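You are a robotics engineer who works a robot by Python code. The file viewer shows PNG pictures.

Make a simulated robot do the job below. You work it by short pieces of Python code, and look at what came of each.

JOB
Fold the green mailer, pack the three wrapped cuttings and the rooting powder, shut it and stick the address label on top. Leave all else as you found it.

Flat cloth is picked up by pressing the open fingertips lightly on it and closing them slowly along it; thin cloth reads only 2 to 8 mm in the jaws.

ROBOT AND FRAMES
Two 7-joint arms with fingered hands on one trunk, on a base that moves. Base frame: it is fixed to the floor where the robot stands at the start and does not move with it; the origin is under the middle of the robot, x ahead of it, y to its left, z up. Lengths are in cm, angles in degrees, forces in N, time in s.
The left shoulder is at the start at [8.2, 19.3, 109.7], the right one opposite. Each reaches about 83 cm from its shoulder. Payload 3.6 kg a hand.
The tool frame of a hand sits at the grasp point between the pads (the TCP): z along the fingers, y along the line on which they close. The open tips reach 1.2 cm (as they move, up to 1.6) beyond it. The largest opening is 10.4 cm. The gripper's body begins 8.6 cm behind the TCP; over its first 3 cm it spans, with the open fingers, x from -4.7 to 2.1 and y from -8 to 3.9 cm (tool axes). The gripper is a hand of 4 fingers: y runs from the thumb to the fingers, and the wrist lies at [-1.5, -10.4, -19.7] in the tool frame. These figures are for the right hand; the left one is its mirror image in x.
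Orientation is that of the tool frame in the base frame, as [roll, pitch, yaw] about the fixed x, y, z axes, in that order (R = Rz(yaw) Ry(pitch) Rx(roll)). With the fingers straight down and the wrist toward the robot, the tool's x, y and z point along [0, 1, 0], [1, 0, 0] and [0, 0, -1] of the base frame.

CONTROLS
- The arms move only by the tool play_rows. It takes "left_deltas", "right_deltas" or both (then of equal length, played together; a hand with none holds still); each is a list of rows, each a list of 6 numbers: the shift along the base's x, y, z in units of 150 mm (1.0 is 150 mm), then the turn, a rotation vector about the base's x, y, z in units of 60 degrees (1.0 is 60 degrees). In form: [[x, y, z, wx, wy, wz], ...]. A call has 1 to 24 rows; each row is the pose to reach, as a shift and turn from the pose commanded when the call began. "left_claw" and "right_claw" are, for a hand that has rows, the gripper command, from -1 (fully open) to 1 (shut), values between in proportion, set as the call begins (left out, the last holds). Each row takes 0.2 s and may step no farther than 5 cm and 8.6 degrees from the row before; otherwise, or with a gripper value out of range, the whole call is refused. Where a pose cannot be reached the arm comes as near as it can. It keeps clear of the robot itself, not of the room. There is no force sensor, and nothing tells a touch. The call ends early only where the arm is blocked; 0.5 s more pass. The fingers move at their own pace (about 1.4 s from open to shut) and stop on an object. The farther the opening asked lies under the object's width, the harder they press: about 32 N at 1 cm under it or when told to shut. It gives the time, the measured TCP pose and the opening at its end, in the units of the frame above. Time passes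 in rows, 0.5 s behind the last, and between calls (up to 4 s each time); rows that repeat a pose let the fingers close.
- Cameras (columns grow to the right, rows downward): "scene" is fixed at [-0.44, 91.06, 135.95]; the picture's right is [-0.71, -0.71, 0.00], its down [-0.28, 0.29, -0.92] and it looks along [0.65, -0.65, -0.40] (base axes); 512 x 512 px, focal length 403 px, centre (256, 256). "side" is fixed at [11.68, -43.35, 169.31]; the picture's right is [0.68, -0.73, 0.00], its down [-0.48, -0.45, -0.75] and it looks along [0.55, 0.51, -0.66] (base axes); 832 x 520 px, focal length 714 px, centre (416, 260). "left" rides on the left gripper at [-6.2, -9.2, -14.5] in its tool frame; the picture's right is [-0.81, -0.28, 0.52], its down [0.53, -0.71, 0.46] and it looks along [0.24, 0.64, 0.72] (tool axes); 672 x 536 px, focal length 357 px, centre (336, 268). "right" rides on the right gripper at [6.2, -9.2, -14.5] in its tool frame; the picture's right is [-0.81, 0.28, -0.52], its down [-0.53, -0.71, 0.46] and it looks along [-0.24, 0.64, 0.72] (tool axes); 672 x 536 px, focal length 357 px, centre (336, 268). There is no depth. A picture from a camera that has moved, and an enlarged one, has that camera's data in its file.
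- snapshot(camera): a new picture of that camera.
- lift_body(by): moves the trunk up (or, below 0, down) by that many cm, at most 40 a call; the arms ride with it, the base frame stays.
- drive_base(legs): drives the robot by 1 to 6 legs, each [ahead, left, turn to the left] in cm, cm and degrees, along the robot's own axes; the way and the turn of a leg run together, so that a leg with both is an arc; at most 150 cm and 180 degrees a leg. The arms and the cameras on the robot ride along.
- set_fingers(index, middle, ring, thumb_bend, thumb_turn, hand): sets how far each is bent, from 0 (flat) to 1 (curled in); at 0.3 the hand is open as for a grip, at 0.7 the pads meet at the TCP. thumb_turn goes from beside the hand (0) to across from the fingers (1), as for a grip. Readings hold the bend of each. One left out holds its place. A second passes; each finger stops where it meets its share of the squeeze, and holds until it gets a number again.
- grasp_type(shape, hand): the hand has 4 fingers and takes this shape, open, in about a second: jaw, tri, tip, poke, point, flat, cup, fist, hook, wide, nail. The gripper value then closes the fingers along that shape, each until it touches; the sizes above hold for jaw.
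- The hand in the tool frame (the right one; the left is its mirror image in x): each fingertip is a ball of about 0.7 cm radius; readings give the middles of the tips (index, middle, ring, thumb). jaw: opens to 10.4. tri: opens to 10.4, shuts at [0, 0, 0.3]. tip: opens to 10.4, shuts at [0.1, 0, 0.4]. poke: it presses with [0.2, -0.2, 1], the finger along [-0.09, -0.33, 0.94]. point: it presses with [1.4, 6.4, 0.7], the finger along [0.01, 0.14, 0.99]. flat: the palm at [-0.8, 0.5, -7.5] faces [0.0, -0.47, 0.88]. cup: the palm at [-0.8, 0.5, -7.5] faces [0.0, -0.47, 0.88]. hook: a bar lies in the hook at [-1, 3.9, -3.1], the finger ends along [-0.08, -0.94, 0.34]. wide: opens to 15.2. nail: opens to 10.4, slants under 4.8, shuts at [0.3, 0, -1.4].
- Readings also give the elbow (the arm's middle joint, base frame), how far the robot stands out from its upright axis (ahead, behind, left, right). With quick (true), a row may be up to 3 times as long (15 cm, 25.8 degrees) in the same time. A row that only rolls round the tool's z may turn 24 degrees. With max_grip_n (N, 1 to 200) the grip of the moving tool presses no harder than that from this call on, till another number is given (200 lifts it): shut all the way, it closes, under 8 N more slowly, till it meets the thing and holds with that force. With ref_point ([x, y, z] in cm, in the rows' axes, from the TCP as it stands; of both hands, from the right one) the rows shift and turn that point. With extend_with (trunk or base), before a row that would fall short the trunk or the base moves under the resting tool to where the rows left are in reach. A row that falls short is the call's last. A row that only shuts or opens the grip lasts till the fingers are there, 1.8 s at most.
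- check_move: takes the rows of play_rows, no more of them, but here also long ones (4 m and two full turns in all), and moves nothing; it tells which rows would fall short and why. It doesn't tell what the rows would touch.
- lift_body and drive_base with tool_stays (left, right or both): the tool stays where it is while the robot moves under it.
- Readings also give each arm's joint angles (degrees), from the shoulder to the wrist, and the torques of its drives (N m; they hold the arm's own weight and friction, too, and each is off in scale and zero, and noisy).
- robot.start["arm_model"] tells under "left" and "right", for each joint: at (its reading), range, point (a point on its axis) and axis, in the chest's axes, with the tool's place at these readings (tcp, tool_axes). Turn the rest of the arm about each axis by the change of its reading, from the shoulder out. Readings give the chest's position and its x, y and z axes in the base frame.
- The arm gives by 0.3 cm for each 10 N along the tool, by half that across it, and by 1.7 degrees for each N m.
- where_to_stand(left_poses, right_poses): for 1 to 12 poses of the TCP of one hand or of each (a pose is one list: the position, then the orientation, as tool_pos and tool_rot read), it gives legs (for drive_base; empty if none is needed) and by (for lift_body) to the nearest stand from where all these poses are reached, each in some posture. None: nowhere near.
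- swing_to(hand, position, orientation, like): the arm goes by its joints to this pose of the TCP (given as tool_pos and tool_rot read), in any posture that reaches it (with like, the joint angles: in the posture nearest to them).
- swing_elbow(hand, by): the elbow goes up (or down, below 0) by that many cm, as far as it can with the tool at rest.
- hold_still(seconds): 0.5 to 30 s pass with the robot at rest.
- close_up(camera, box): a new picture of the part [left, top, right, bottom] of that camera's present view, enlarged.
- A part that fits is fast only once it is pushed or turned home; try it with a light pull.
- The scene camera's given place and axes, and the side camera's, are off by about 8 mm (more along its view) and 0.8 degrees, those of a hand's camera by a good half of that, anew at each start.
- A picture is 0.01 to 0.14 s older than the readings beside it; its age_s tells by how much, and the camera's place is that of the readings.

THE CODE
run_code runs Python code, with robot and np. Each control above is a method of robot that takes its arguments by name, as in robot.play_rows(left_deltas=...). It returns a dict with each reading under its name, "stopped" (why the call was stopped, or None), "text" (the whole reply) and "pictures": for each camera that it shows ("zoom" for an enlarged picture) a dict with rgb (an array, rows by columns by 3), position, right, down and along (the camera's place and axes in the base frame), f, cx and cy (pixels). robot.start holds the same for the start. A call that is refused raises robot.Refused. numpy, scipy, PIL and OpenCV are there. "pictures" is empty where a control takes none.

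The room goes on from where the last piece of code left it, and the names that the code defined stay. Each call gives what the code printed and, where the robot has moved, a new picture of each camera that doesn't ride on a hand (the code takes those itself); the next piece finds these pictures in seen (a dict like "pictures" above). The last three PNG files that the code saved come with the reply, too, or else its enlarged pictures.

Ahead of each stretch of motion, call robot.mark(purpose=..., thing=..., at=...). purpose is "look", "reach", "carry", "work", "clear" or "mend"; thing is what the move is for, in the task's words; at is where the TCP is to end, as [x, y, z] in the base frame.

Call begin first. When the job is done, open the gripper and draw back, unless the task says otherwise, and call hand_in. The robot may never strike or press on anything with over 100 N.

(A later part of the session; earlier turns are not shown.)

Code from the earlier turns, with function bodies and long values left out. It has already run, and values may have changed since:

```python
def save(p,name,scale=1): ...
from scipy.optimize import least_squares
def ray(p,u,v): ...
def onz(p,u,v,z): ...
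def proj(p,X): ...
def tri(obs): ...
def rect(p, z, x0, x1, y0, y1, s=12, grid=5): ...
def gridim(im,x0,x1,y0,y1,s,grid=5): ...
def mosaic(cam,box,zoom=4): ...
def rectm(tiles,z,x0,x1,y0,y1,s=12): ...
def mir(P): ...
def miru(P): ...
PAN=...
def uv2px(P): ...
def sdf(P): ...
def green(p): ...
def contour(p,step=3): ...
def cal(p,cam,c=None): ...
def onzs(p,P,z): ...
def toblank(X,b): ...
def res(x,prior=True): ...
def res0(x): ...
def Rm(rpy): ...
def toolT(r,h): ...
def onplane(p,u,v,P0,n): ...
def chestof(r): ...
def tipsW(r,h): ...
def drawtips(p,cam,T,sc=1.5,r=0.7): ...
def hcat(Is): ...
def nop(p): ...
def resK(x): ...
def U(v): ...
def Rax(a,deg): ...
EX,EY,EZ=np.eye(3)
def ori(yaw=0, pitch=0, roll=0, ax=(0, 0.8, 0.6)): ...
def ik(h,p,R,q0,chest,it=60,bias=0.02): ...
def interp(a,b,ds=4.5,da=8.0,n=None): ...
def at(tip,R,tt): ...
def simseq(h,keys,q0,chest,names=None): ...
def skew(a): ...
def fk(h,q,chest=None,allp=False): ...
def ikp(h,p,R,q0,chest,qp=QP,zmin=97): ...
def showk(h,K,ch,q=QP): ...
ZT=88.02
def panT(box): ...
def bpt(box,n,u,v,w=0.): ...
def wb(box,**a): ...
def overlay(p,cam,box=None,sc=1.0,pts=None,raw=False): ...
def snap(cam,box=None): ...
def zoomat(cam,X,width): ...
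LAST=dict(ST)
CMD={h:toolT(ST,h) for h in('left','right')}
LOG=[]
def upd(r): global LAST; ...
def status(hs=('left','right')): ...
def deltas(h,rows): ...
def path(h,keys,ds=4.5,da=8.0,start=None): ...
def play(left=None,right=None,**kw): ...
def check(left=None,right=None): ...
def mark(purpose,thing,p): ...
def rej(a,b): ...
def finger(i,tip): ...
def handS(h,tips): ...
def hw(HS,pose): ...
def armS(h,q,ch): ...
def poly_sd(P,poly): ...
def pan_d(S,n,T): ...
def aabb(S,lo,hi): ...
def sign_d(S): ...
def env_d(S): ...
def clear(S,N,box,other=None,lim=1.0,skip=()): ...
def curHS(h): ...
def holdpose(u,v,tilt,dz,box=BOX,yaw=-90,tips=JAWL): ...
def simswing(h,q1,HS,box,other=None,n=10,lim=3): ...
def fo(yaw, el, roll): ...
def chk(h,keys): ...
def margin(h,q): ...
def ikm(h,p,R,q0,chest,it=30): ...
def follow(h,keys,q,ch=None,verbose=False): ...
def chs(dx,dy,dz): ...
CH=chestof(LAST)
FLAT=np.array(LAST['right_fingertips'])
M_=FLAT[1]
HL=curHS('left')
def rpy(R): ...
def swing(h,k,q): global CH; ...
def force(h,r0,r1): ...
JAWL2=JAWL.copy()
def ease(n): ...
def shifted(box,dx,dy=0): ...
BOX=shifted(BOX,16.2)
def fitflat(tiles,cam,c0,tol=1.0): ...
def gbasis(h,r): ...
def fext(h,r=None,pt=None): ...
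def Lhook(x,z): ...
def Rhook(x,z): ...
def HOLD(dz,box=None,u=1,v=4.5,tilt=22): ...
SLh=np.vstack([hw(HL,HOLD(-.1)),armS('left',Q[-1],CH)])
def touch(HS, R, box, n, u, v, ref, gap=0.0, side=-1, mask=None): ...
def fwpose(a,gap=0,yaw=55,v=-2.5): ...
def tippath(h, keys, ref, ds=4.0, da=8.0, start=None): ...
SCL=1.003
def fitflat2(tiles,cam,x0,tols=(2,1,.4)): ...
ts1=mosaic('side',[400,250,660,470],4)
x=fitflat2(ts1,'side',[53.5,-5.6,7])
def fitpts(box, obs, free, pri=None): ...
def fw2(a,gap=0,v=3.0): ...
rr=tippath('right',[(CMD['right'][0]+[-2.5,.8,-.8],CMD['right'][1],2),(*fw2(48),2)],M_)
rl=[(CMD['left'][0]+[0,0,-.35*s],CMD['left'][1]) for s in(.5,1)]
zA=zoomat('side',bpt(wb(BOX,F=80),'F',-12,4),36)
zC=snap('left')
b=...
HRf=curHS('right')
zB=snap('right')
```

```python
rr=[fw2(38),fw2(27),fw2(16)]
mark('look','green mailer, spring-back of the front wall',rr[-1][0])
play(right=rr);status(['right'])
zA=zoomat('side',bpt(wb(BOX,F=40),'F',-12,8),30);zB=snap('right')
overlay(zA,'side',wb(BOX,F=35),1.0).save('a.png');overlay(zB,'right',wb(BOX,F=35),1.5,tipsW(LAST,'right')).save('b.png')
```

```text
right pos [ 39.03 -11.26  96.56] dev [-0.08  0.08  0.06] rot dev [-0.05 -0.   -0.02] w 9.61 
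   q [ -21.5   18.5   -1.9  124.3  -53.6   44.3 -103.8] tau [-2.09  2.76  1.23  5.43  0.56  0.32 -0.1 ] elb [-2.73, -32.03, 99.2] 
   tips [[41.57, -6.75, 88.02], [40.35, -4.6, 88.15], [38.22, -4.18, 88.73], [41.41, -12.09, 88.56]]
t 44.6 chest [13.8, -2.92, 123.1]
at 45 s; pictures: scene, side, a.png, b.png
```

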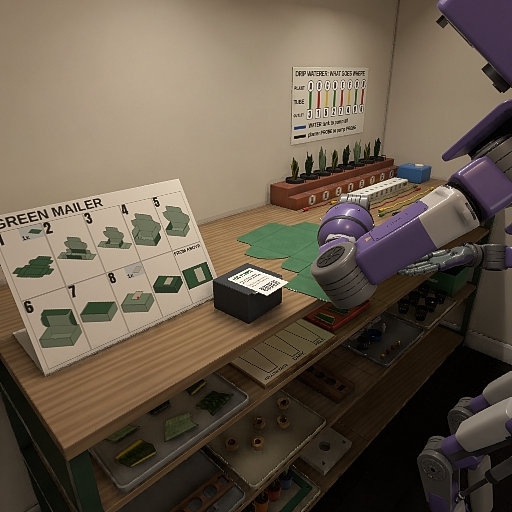

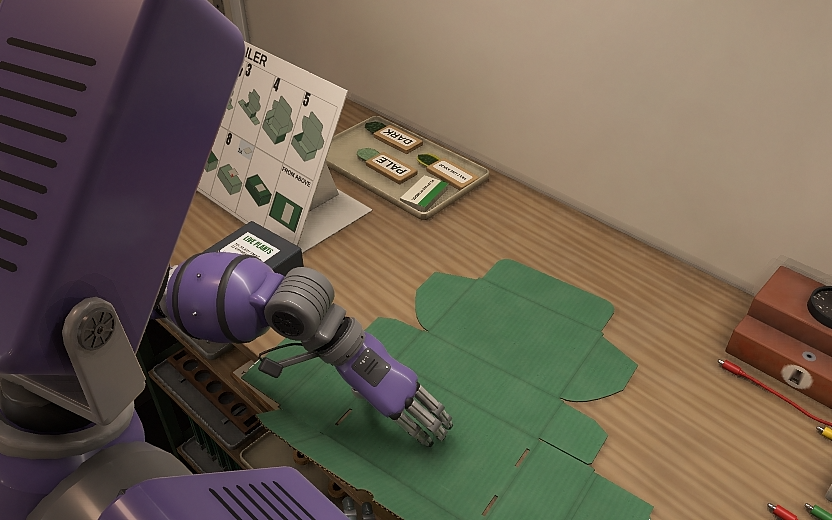

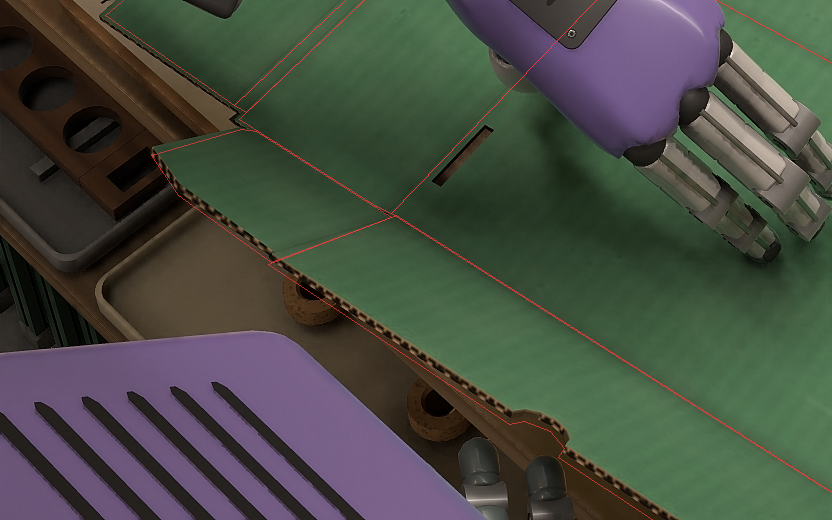

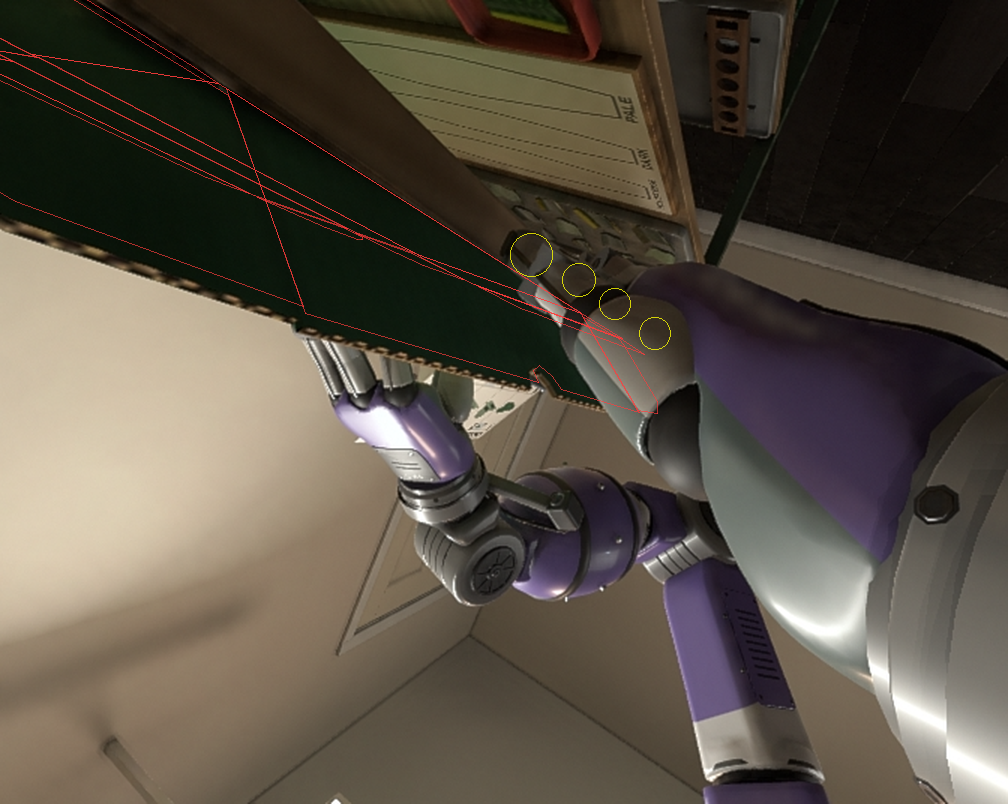

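```python
b=fitpts(wb(BOX,F=38),[(zA,'side','eFL',(-13.84,19.46,0),(153,150)),(zA,'side','F',(-15.6,1.05,0),(511,413)),(zA,'side','F',(-15.6,-1.05,0),(565,447))],['F']);BOX=b
def HOLD(dz,box=None,u=4.5,v=0,tilt=4.5):
    box=box or BOX;k=holdpose(u,v,tilt,dz,box,tips=JAWL2);c=bpt(box,'base',u,v,0);Rz=Rax(EZ,box['yaw'])
    return (c+Rz@(k[0]-c),Rz@k[1])
qLn=np.array(LAST['left_joint angles'])
Q,mm,we,tot=follow('left',[HOLD(0)],qLn,verbose=True)
SLh=np.vstack([hw(HL,HOLD(0)),armS('left',Q[-1],CH)])
for a in(90,120,135,145):print(a,clear(SLh,HL[1],wb(BOX,F=a),None,3))
def fw2(a,gap=0,v=0.7):
    return touch(HRf,fo(57,np.interp(a,[40,135],[-6,-14]),192),wb(BOX,F=a),'F',-7.85-5.8,v,M_,gap)
for a,g in((38,0),(60,0),(90,0),(115,0),(135,0)):
    k=fw2(a,g);print(a,(k[0]+k[1]@M_).round(1),clear(hw(HRf,k),HRf[1],wb(BOX,F=a),SLh,3))
print(chk('right',[fw2(50),fw2(90),fw2(135)]),chk('left',[HOLD(0)]))
rl=[(CMD['left'][0]+[0,0,1.0],CMD['left'][1])];rl+=path('left',[(*HOLD(1.0),4)],start=(rl[0][0]+[0,0,.8],rl[0][1]))+[HOLD(.1),HOLD(-.35),HOLD(-.6)]
for k in rl:print(clear(hw(HL,k),HL[1],BOX,None,.6),end=' | ')
mark('mend','green mailer, hold the floor',rl[-1][0])
play(left=rl);status(['left']);print(fext('left')[0],LAST['left_fingertips'])
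```

```text
{'F': np.float64(37.86)} res [ 0.04 -0.05  0.07  0.05 -0.09 -0.  ]
   [ 75.  25. -60.  93.  69. -68. -30.] e 0.0 elb [ 40.  27. 105.] wr [ 58.   5. 109.]
90 table:0.20(idxT) base:-0.00(idxT) B:0.58(ringT)
120 table:0.20(idxT) base:-0.00(idxT) B:0.58(ringT)
135 table:0.20(idxT) base:-0.00(idxT) B:0.58(ringT)
145 table:0.20(idxT) base:-0.00(idxT) B:0.58(ringT)
38 [41.5 -6.8 90.8] F:-0.00(thT) eFR:2.76(ths1)
60 [42.6 -6.7 92.4] F:0.00(idxT)
90 [45.  -6.4 93.9] F:0.00(idxT)
115 [47.6 -6.  94.1] F:0.00(idxT)
135 [49.7 -5.7 93.3] F:-0.00(idxT)
every row is in reach every row is in reach
table:0.43(idxT) base:0.23(idxT) |  |  |  |  | table:0.30(idxT) base:0.10(idxT) | table:-0.15(idxT) base:-0.35(idxT) B:0.24(ringT) | table:-0.40(idxT) base:-0.60(idxT) B:0.01(ringT) | left pos [59.34 -5.13 89.36] dev [ 0.02 -0.04  0.63] rot dev [-0.97 -0.5   0.02] w 10.24 
   q [ 73.4  24.7 -58.7  93.2  68.3 -66.8 -30.5] tau [11.49  0.76  3.82  2.39 -0.13 -0.34 -0.11] elb [38.95, 27.06, 104.56] 
   tips [[59.53, -11.02, 89.02], [61.27, -10.89, 89.19], [62.96, -10.62, 89.62], [58.56, 0.8, 89.15]]
t 46.5 chest [13.77, -2.91, 123.11]
[ 0.09  0.74 11.37] [[-0.66, 5.86, 0.32], [1.09, 5.97, 0.3], [2.83, 5.94, 0.01], [0.03, -5.98, 0.18]]
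at 47 s; pictures: scene, side
```

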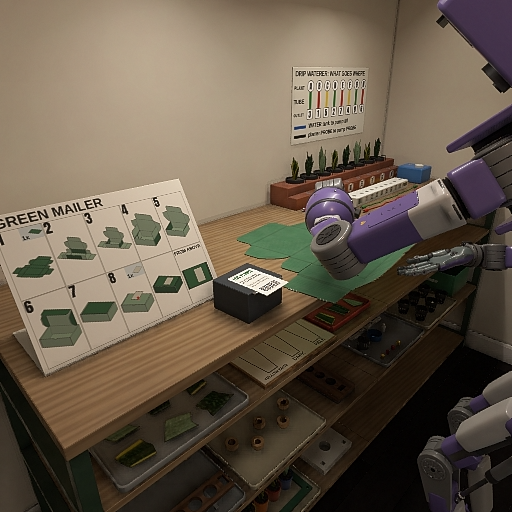

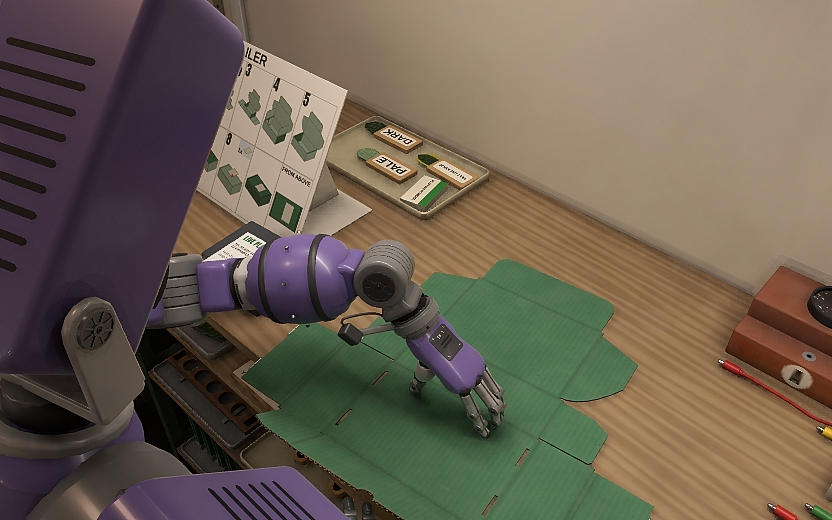

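```python
rr=[fw2(a) for a in(32,50,68,85,100,114,126,135)]
rl=[HOLD(-.9)]
mark('work','green mailer, fold the front wall',rr[-1][0])
play(left=rl,right=rr);status();print(fext('left')[0],fext('right')[0],LAST['right_fingertips'])
zA=zoomat('side',bpt(BOX,'base',-3,3),42);zC=snap('left')
overlay(zA,'side',wb(BOX,F=135),1.3).save('a.png');overlay(zC,'left',wb(BOX,F=135),1.5,tipsW(LAST,'right')).save('b.png')
```

```text
left pos [59.41 -5.03 89.23] dev [0.09 0.06 0.8 ] rot dev [-1.62 -0.9   0.36] w 9.7 
   q [ 73.2  25.1 -58.4  93.6  68.2 -66.1 -30.5] tau [ 9.19 -0.59  0.32  1.84  0.3  -0.88 -0.02] elb [39.42, 27.09, 104.47] 
   tips [[59.64, -10.92, 88.95], [61.56, -10.87, 89.08], [63.06, -10.5, 89.58], [58.59, 0.75, 88.95]]
right pos [ 49.01 -11.34 102.53] dev [-0.22  0.05  0.03] rot dev [0.29 0.36 0.14] w 9.61 
   q [  2.   46.1 -14.  131.8 -65.7  17.2 -67.2] tau [ 3.38  5.45  6.47  3.72  0.04 -0.57 -0.29] elb [10.57, -44.28, 100.61] 
   tips [[50.45, -7.64, 93.73], [49.36, -5.61, 93.37], [47.26, -5.2, 94.09], [50.78, -13.08, 94.47]]
t 48.6 chest [13.81, -2.97, 122.94]
[ 2.29  3.32 17.15] [-0.29  4.75  4.25] [[0.87, 9.36, -2.2], [-1.08, 10.59, -1.87], [-3.13, 9.82, -2.41], [4.09, 5.67, -4.71]]
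at 49 s; pictures: scene, side, a.png, b.png
```

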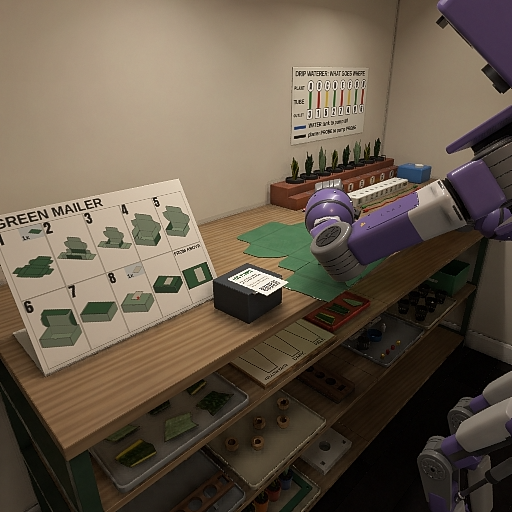

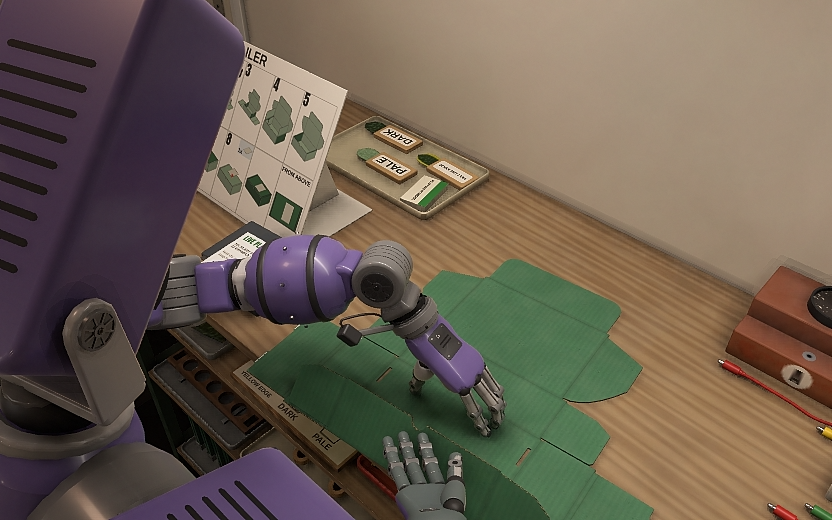

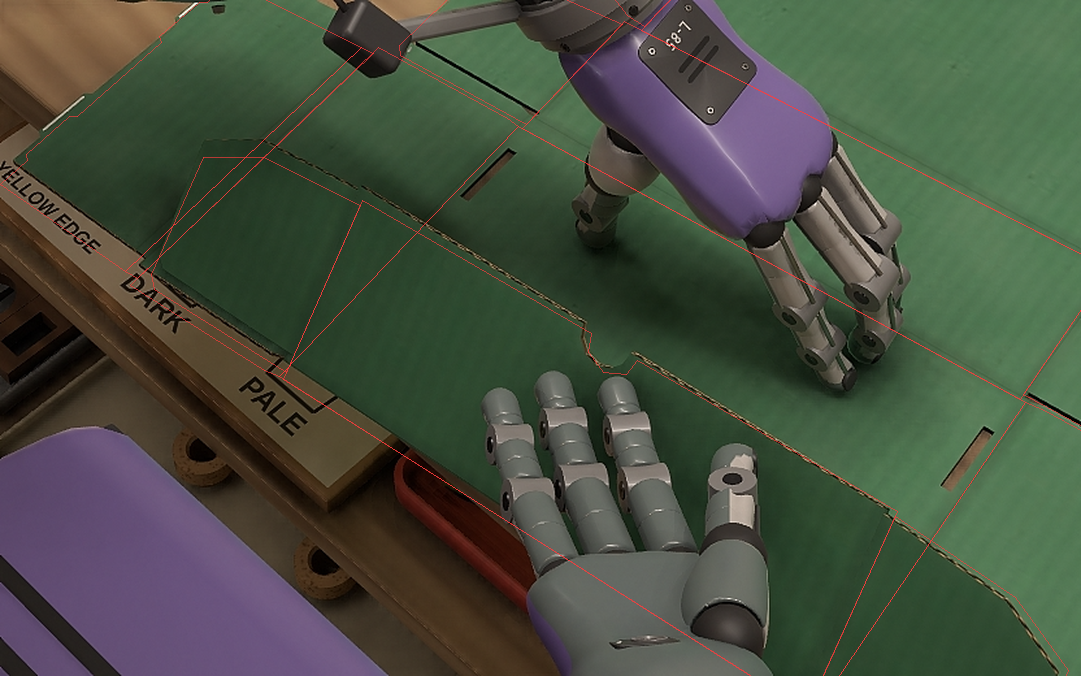

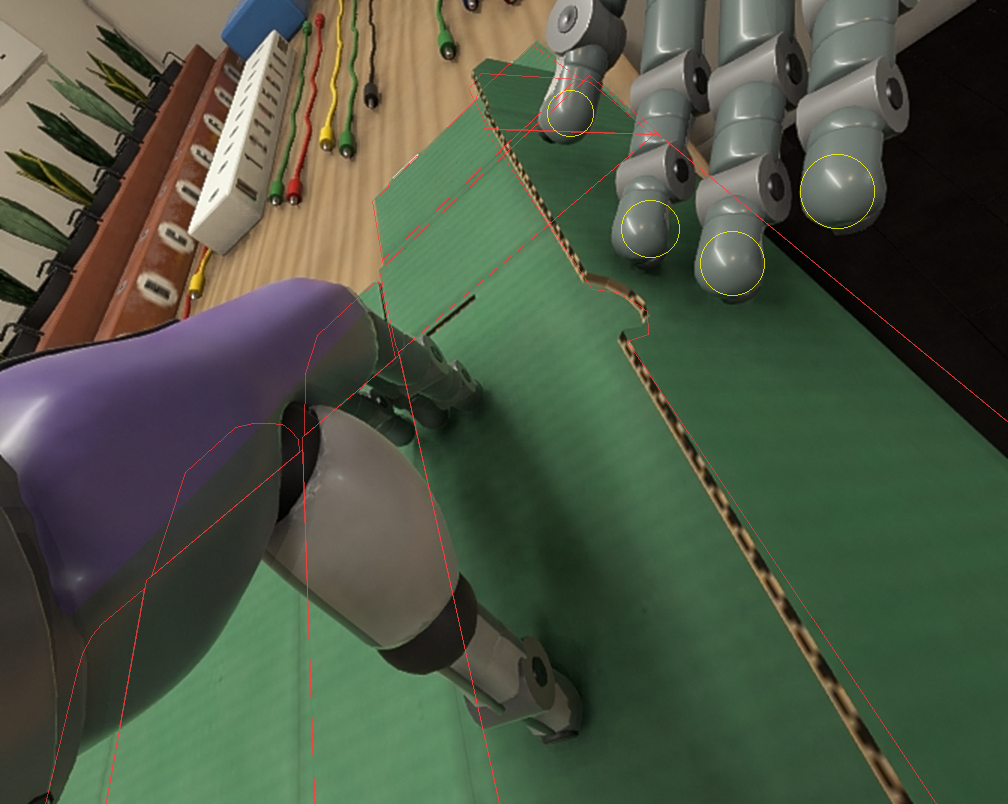

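```python
ts1=mosaic('side',[400,250,660,470],4)
x=fitflat2(ts1,'side',[55.1,-5.8,6.5],(.8,.4));print(x)
BOX['c']=x[:2];BOX['yaw']=x[2]
b=fitpts(wb(BOX,F=130),[(zA,'side','F',(-15.6,1.05,0),(583/1.3,321/1.3)),(zA,'side','F',(-15.6,-1.05,0),(635/1.3,353/1.3)),(zC,'left','F',(-15.6,1.05,0),(624/1.5,337/1.5)),(zC,'left','F',(-15.6,-1.05,0),(584/1.5,277/1.5))],['F'])
print('time in the room',LAST['t'])
rr=tippath('right',[(*fw2(112),1),(*fw2(88,.3),1),(*fw2(62,1.0,-1.5),2)],M_)
mark('clear','green mailer, front wall',rr[-1][0])
play(right=rr);status(['right'])
zA=zoomat('side',bpt(BOX,'base',-5,3),42);zC=snap('left')
overlay(zA,'side',wb(BOX,F=85),1.3).save('a.png');overlay(zC,'left',wb(BOX,F=85),1.5,tipsW(LAST,'right')).save('b.png')
```

```text
[55.12 -5.58  6.21]
{'F': np.float64(128.96)} res [ 0.16  0.08 -0.07 -0.06 -0.07 -0.09  0.08  0.03]
time in the room 48.6
right pos [ 41.58 -15.04 100.62] dev [ 0.01 -0.09  0.01] rot dev [-0.05  0.18 -0.01] w 0.0 
   q [-20.1  28.8   4.5 130.6 -51.4  40.1 -92.2] tau [-0.82  3.51  2.92  4.79  0.68  0.3  -0.17] elb [-0.78, -37.38, 100.31] 
   tips [[43.76, -10.83, 91.82], [42.49, -8.57, 92.01], [40.35, -8.21, 92.63], [43.84, -16.11, 92.57]]
t 52.4 chest [13.86, -3.01, 122.93]
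at 53 s; pictures: scene, side, a.png, b.png
```

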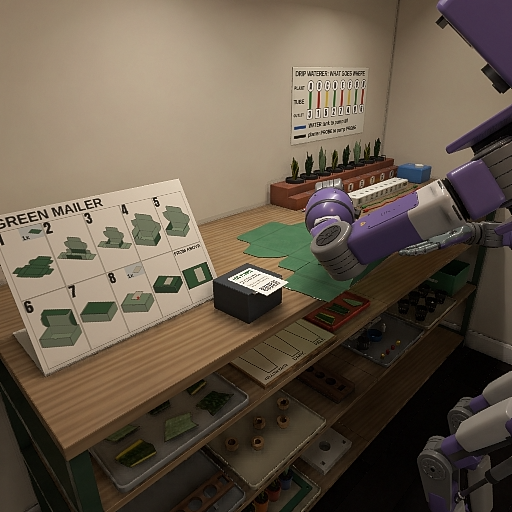

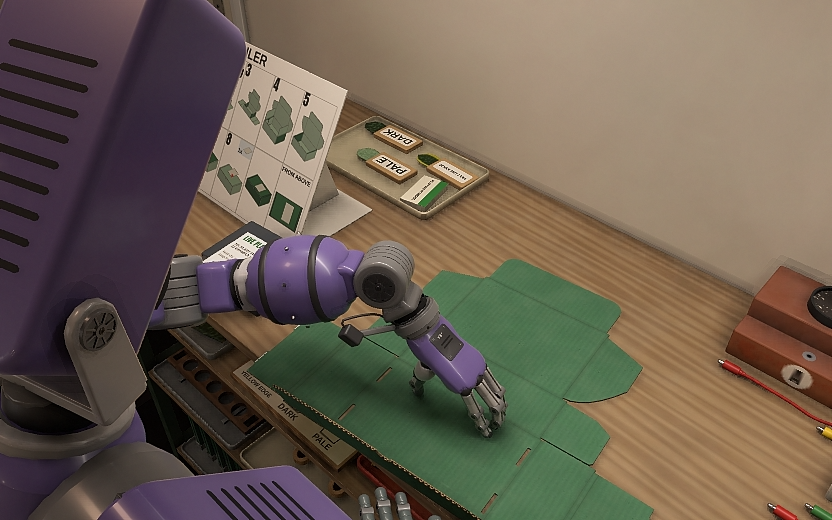

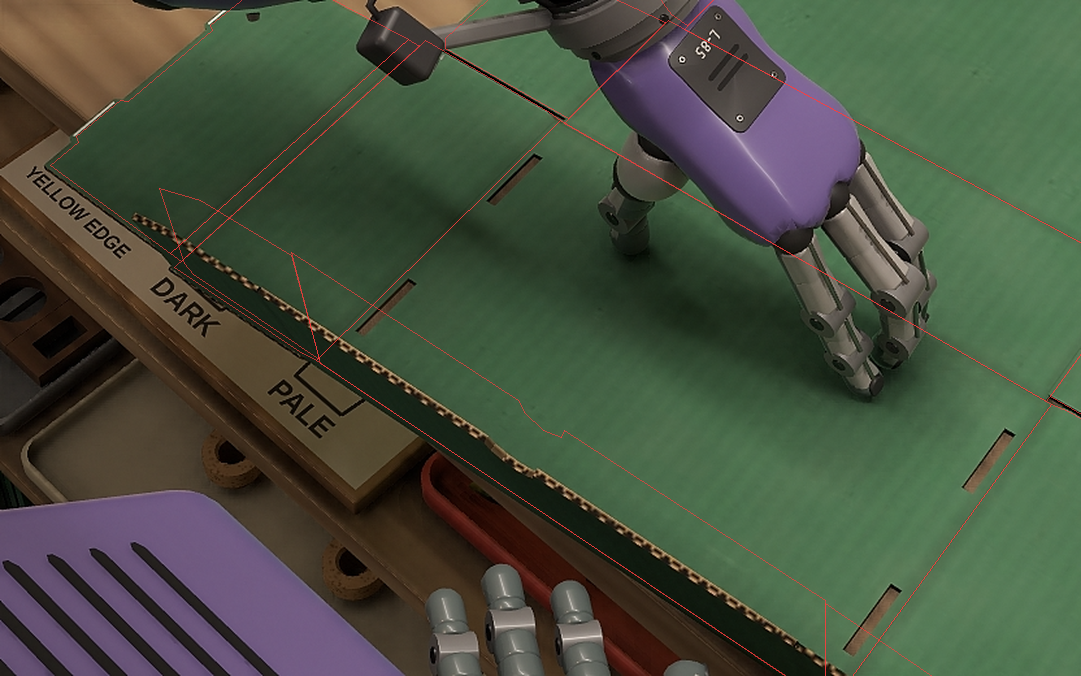

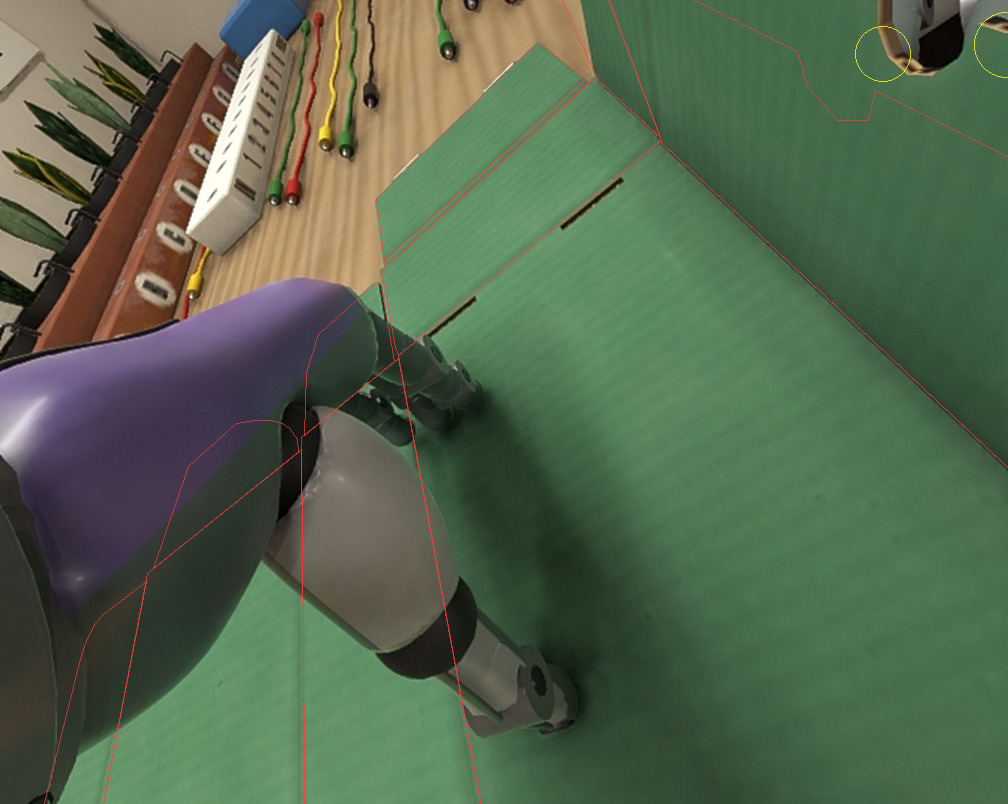

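```python
b=fitpts(wb(BOX,F=75),[(zA,'side','F',(-15.6,1.05,0),(489/1.3,438/1.3)),(zA,'side','F',(-15.6,-1.05,0),(536/1.3,471/1.3)),(zA,'side','eFL',(-13.84,19.46,0),(133/1.3,217/1.3))],['F'])
print(clear(hw(HRf,toolT(LAST,'right')),HRf[1],b,None,3))
zA2=zoomat('side',bpt(BOX,'base',-5,3),42)
overlay(zA2,'side',b,1.3).save('a.png')
for r in LOG[-7:]:print(r['t'],fext('left',r)[0],fext('right',r)[0],r['right_joint torques'])
```

```text
{'F': np.float64(71.72)} res [-0.06  0.07 -0.07 -0.01  0.12 -0.1 ]
F:1.85(idxT)
37.5 [-2.26 -3.2   9.44] [2.29 2.89 3.7 ] [-2.68, 2.85, 1.8, 4.77, 0.62, 0.46, -0.1]
40.1 [ 3.1  -0.2  12.85] [-0.82  2.21  3.06] [0.78, 3.82, 3.13, 5.29, 0.63, -0.26, -0.24]
41.5 [ 1.8   1.2  18.56] [0.33 0.94 3.45] [-1.02, 3.06, 1.43, 5.61, 0.56, 0.18, -0.15]
44.6 [ 1.57  2.78 17.8 ] [1.58 1.83 3.46] [-2.09, 2.76, 1.23, 5.43, 0.56, 0.32, -0.1]
46.5 [ 0.09  0.74 11.37] [2.43 2.48 3.65] [-2.2, 2.38, 1.21, 5.05, 0.63, 0.41, -0.14]
48.6 [ 2.29  3.32 17.15] [-0.29  4.75  4.25] [3.38, 5.45, 6.47, 3.72, 0.04, -0.57, -0.29]
52.4 [ 2.78  0.45 16.47] [3.18 3.97 3.42] [-0.82, 3.51, 2.92, 4.79, 0.68, 0.3, -0.17]
at 55 s; pictures: a.png
```

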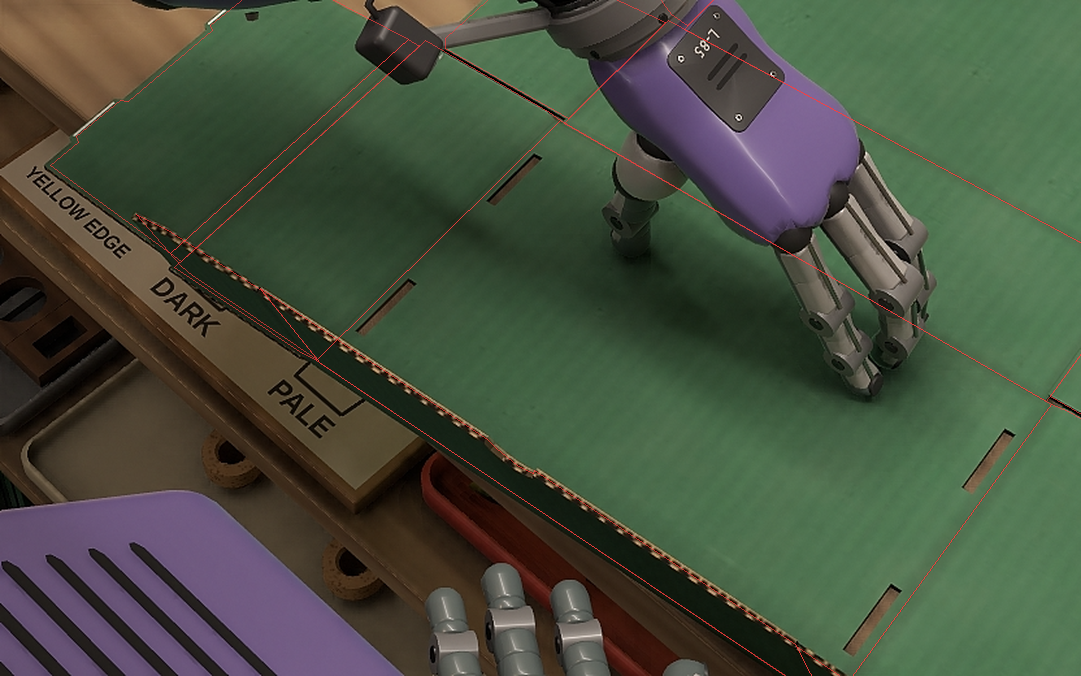

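```python
BOX=b
HRf=handS('right',FLAT)
def fw2(a,gap=0,v=1.0):
    return touch(HRf,fo(55,np.interp(a,[40,110,155],[-6,-10,-24]),192),wb(BOX,F=a),'F',-7.85-5.7,v,M_,gap)
SLh=np.vstack([hw(HL,toolT(LAST,'left')),armS('left',LAST['left_joint angles'],CH)])
for a in(72,100,130,145,156):
    k=fw2(a);print(a,(k[0]+k[1]@M_).round(1),clear(hw(HRf,k),HRf[1],wb(BOX,F=a),SLh,2.5),'| L',clear(SLh,HL[1],wb(BOX,F=a),None,2.5,('table','base','B')))
print(chk('right',[fw2(72),fw2(110),fw2(156)]))
rr=[fw2(a,-.25*(a>100)) for a in(72,90,106,121,134,146,155)]
mark('work','green mailer, fold the front wall',rr[-1][0])
play(right=rr);status();print(fext('left')[0],fext('right')[0],LAST['right_fingertips'])
zA=zoomat('side',bpt(BOX,'base',-3,3),42);zC=snap('left')
overlay(zA,'side',wb(BOX,F=153),1.3).save('a.png');overlay(zC,'left',wb(BOX,F=153),1.5,tipsW(LAST,'right')).save('b.png')
```

```text
72 [43.9 -5.8 93. ] F:0.00(idxT) | L 
100 [46.5 -5.5 94. ] F:-0.00(idxT) | L 
130 [49.7 -5.2 93.4] F:0.00(idxT) | L 
145 [51.1 -5.  92.4] F:-0.00(idxT) | L 
156 [51.9 -4.9 91.4] base:2.44(midT) F:0.00(idxT) | L 
every row is in reach
left pos [59.33 -5.26 89.35] dev [ 0.01 -0.17  0.92] rot dev [-1.41 -0.97  0.38] w 9.41 
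   q [ 73.3  24.7 -58.6  93.3  68.  -66.2 -30.3] tau [ 9.3   0.86  0.02  1.89  0.33 -1.31 -0.03] elb [39.42, 27.13, 104.51] 
   tips [[59.56, -11.15, 89.05], [61.33, -10.89, 89.15], [62.98, -10.73, 89.68], [58.33, 0.12, 89.13]]
right pos [ 51.83  -9.27 101.6 ] dev [-0.49 -0.06  0.45] rot dev [0.79 1.1  0.56] w 9.61 
   q [ 50.9  67.7 -68.6 133.4 -45.7 -12.6 -70.9] tau [ 3.95  8.75  3.94 -3.12  0.18 -1.17 -0.4 ] elb [23.45, -50.2, 109.69] 
   tips [[52.46, -6.56, 93.13], [51.07, -4.53, 92.3], [49.09, -4.23, 92.74], [52.67, -12.14, 93.72]]
t 59.0 chest [13.69, -2.88, 122.84]
[ 3.77  0.57 16.02] [-7.35  2.45 14.13] [[0.6, 8.75, -1.58], [-1.53, 10.24, -1.55], [-3.31, 9.72, -2.44], [4.09, 5.67, -4.71]]
at 59 s; pictures: scene, side, a.png, b.png
```

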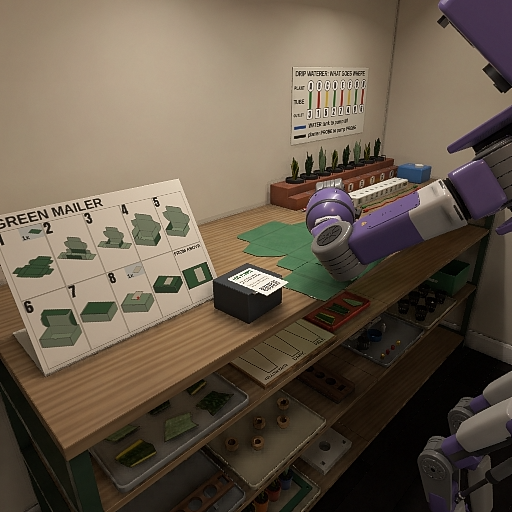

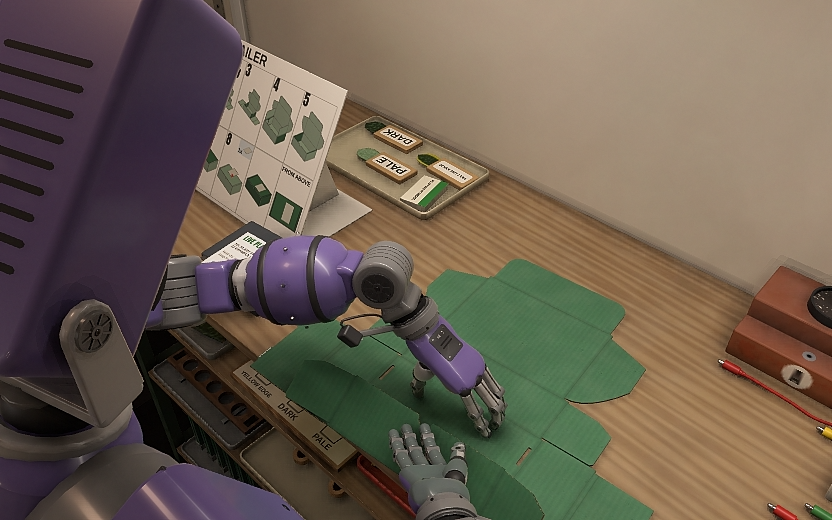

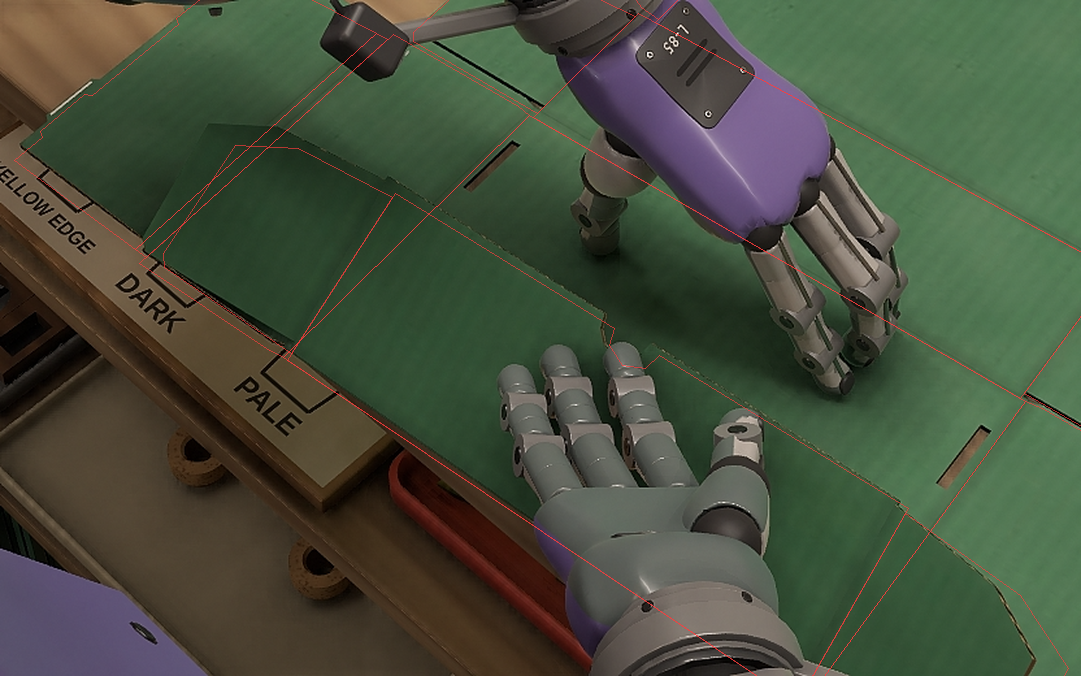

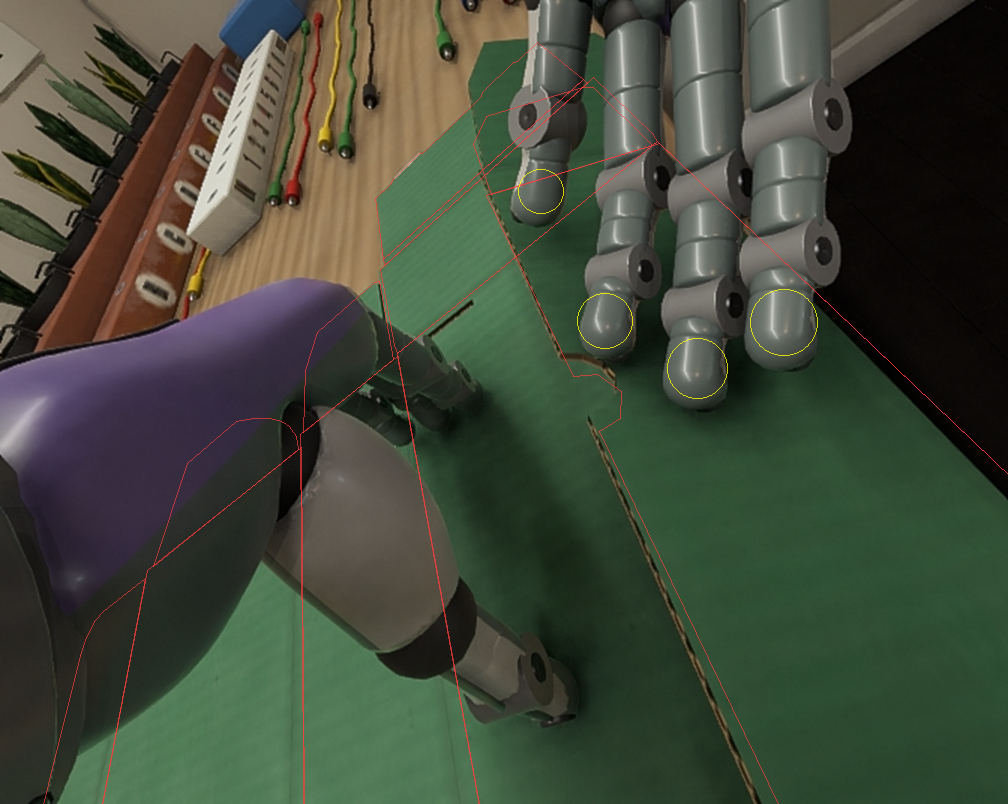

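```python
ts1=mosaic('side',[400,250,660,470],4)
x=fitflat2(ts1,'side',[55.4,-5.5,5.5],(.8,.4));print(x)
BOX['c']=x[:2];BOX['yaw']=x[2]
b=fitpts(wb(BOX,F=143),[(zA,'side','F',(-15.6,1.05,0),(606/1.3,313/1.3)),(zA,'side','F',(-15.6,-1.05,0),(652/1.3,344/1.3)),(zC,'left','F',(-15.6,1.05,0),(590/1.5,417/1.5)),(zC,'left','F',(-15.6,-1.05,0),(562/1.5,356/1.5)),(zA,'side','eFL',(-13.84,19.46,0),(208/1.3,124/1.3)),(zA,'side','eFR',(-13.84,-19.46,0),(1035/1.3,660/1.3))],['F','eFL','eFR'])
rr=tippath('right',[(*fw2(135,.3),1),(*fw2(112,.4),1),(*fw2(88,.6,0),1),(*fw2(66,1.2,-2.5),2)],M_)
mark('clear','green mailer, front wall',rr[-1][0])
play(right=rr);status(['right']);print(LAST['right_fingertips'])
zA=zoomat('side',bpt(BOX,'base',-5,3),42);zC=snap('left')
overlay(zA,'side',wb(BOX,F=80),1.3).save('a.png');overlay(zC,'left',wb(BOX,F=80),1.5,tipsW(LAST,'right')).save('b.png')
```

```text
[55.45 -5.48  5.07]
{'F': np.float64(144.28), 'eFL': np.float64(-33.71), 'eFR': np.float64(-18.69)} res [ 0.1   0.09  0.03 -0.02  0.03 -0.07  0.09  0.01 -0.03 -0.01  0.01 -0.02]
right pos [ 41.86 -15.48 100.58] dev [ 0.05  0.1  -0.16] rot dev [-0.19 -0.23 -0.01] w 0.0 
   q [  18.5   76.8  -60.2  130.5 -128.1  -40.4   -7.9] tau [ 3.05  8.48  4.47  3.82 -0.27 -0.58 -0.1 ] elb [16.51, -51.89, 112.32] 
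   tips [[44.3, -11.29, 91.89], [43.16, -9.0, 92.42], [40.77, -8.56, 92.69], [44.17, -16.61, 92.55]]
t 64.0 chest [13.77, -3.04, 122.85]
[[1.22, 9.58, -2.42], [-1.12, 10.33, -1.54], [-3.31, 9.72, -2.44], [4.09, 5.67, -4.71]]
at 64 s; pictures: scene, side, a.png, b.png
```

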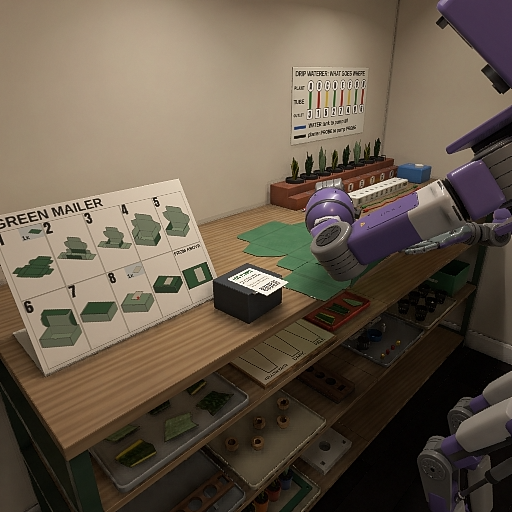

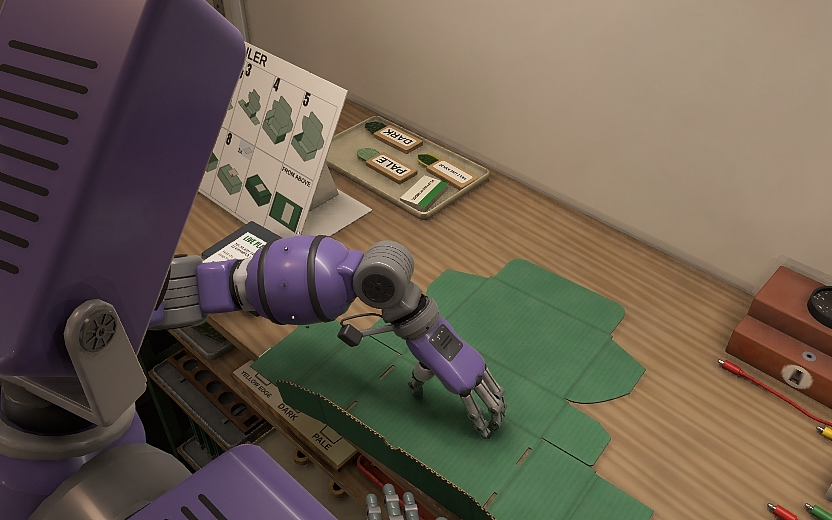

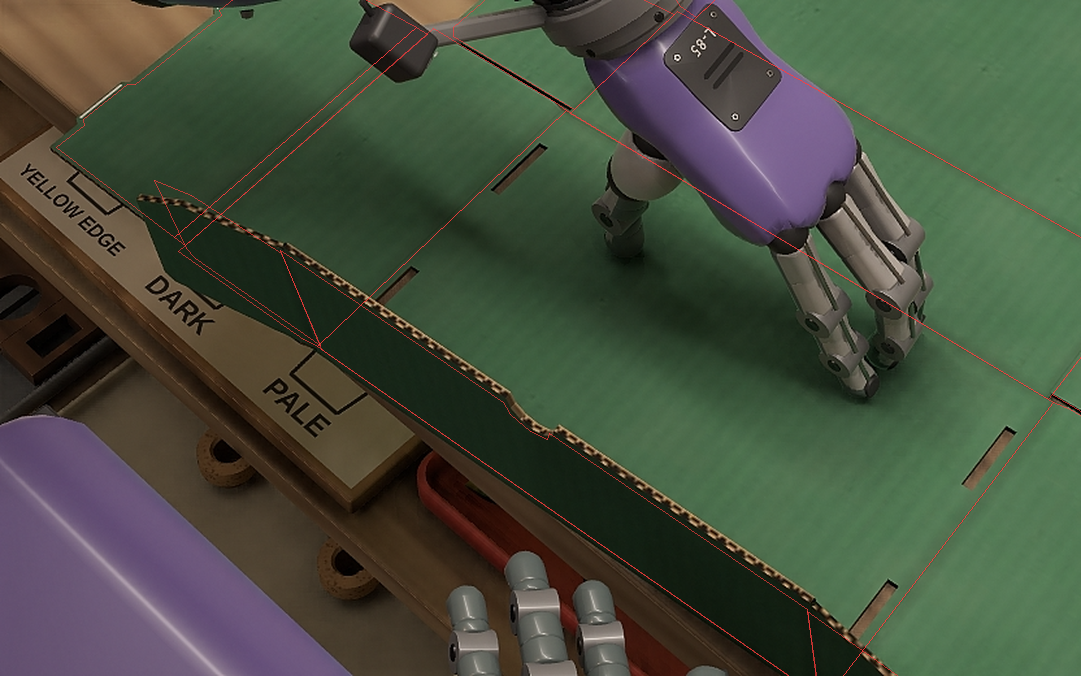

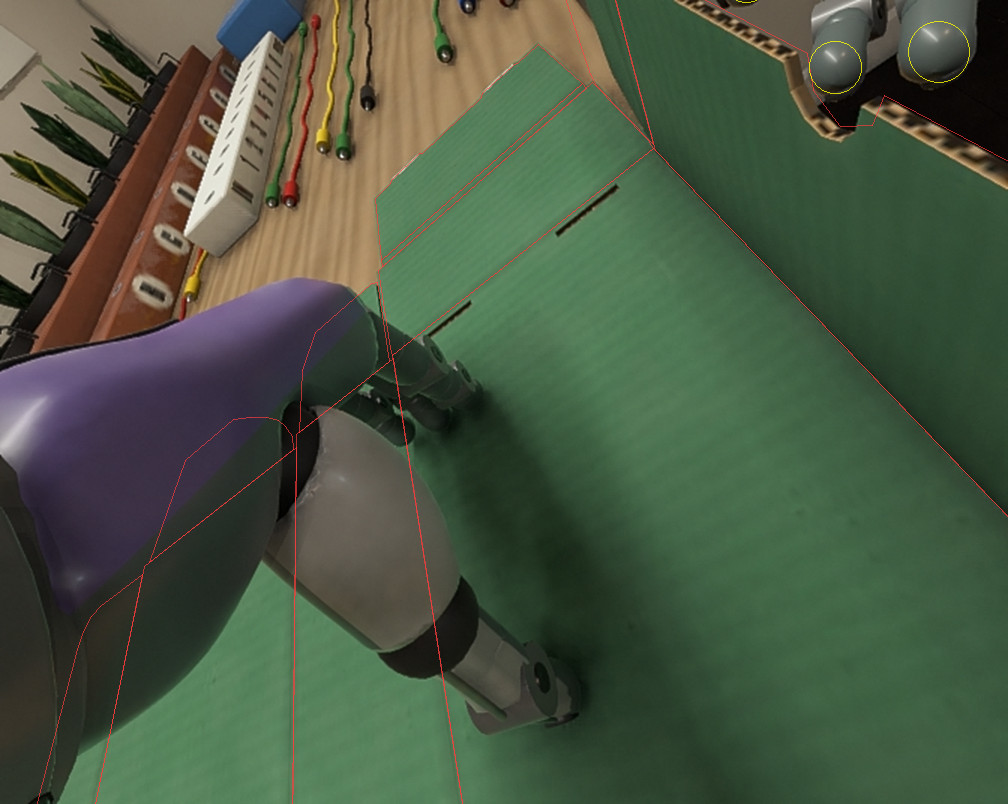

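```python
zB=snap('right')
b=fitpts(wb(BOX,F=82),[(zA,'side','F',(-15.6,1.05,0),(509/1.3,393/1.3)),(zA,'side','F',(-15.6,-1.05,0),(558/1.3,428/1.3)),(zA,'side','F',(-15.6,12.03,0),(285/1.3,246/1.3)),(zA,'side','F',(-15.6,-12.03,0),(815/1.3,602/1.3)),(zA,'side','eFL',(-13.84,19.46,0),(138/1.3,197/1.3))],['F','eFL'])
BOX=b
overlay(zB,'right',BOX,1.5,tipsW(LAST,'right')).save('a.png')
overlay(zoomat('scene',bpt(BOX,'base',-5,-5),45),'scene',BOX,2).save('b.png')
```

```text
{'F': np.float64(82.51), 'eFL': np.float64(-9.13)} res [ 0.02  0.09 -0.09 -0.05  0.05 -0.08 -0.07 -0.02  0.05  0.04]
at 67 s; pictures: a.png, b.png
```

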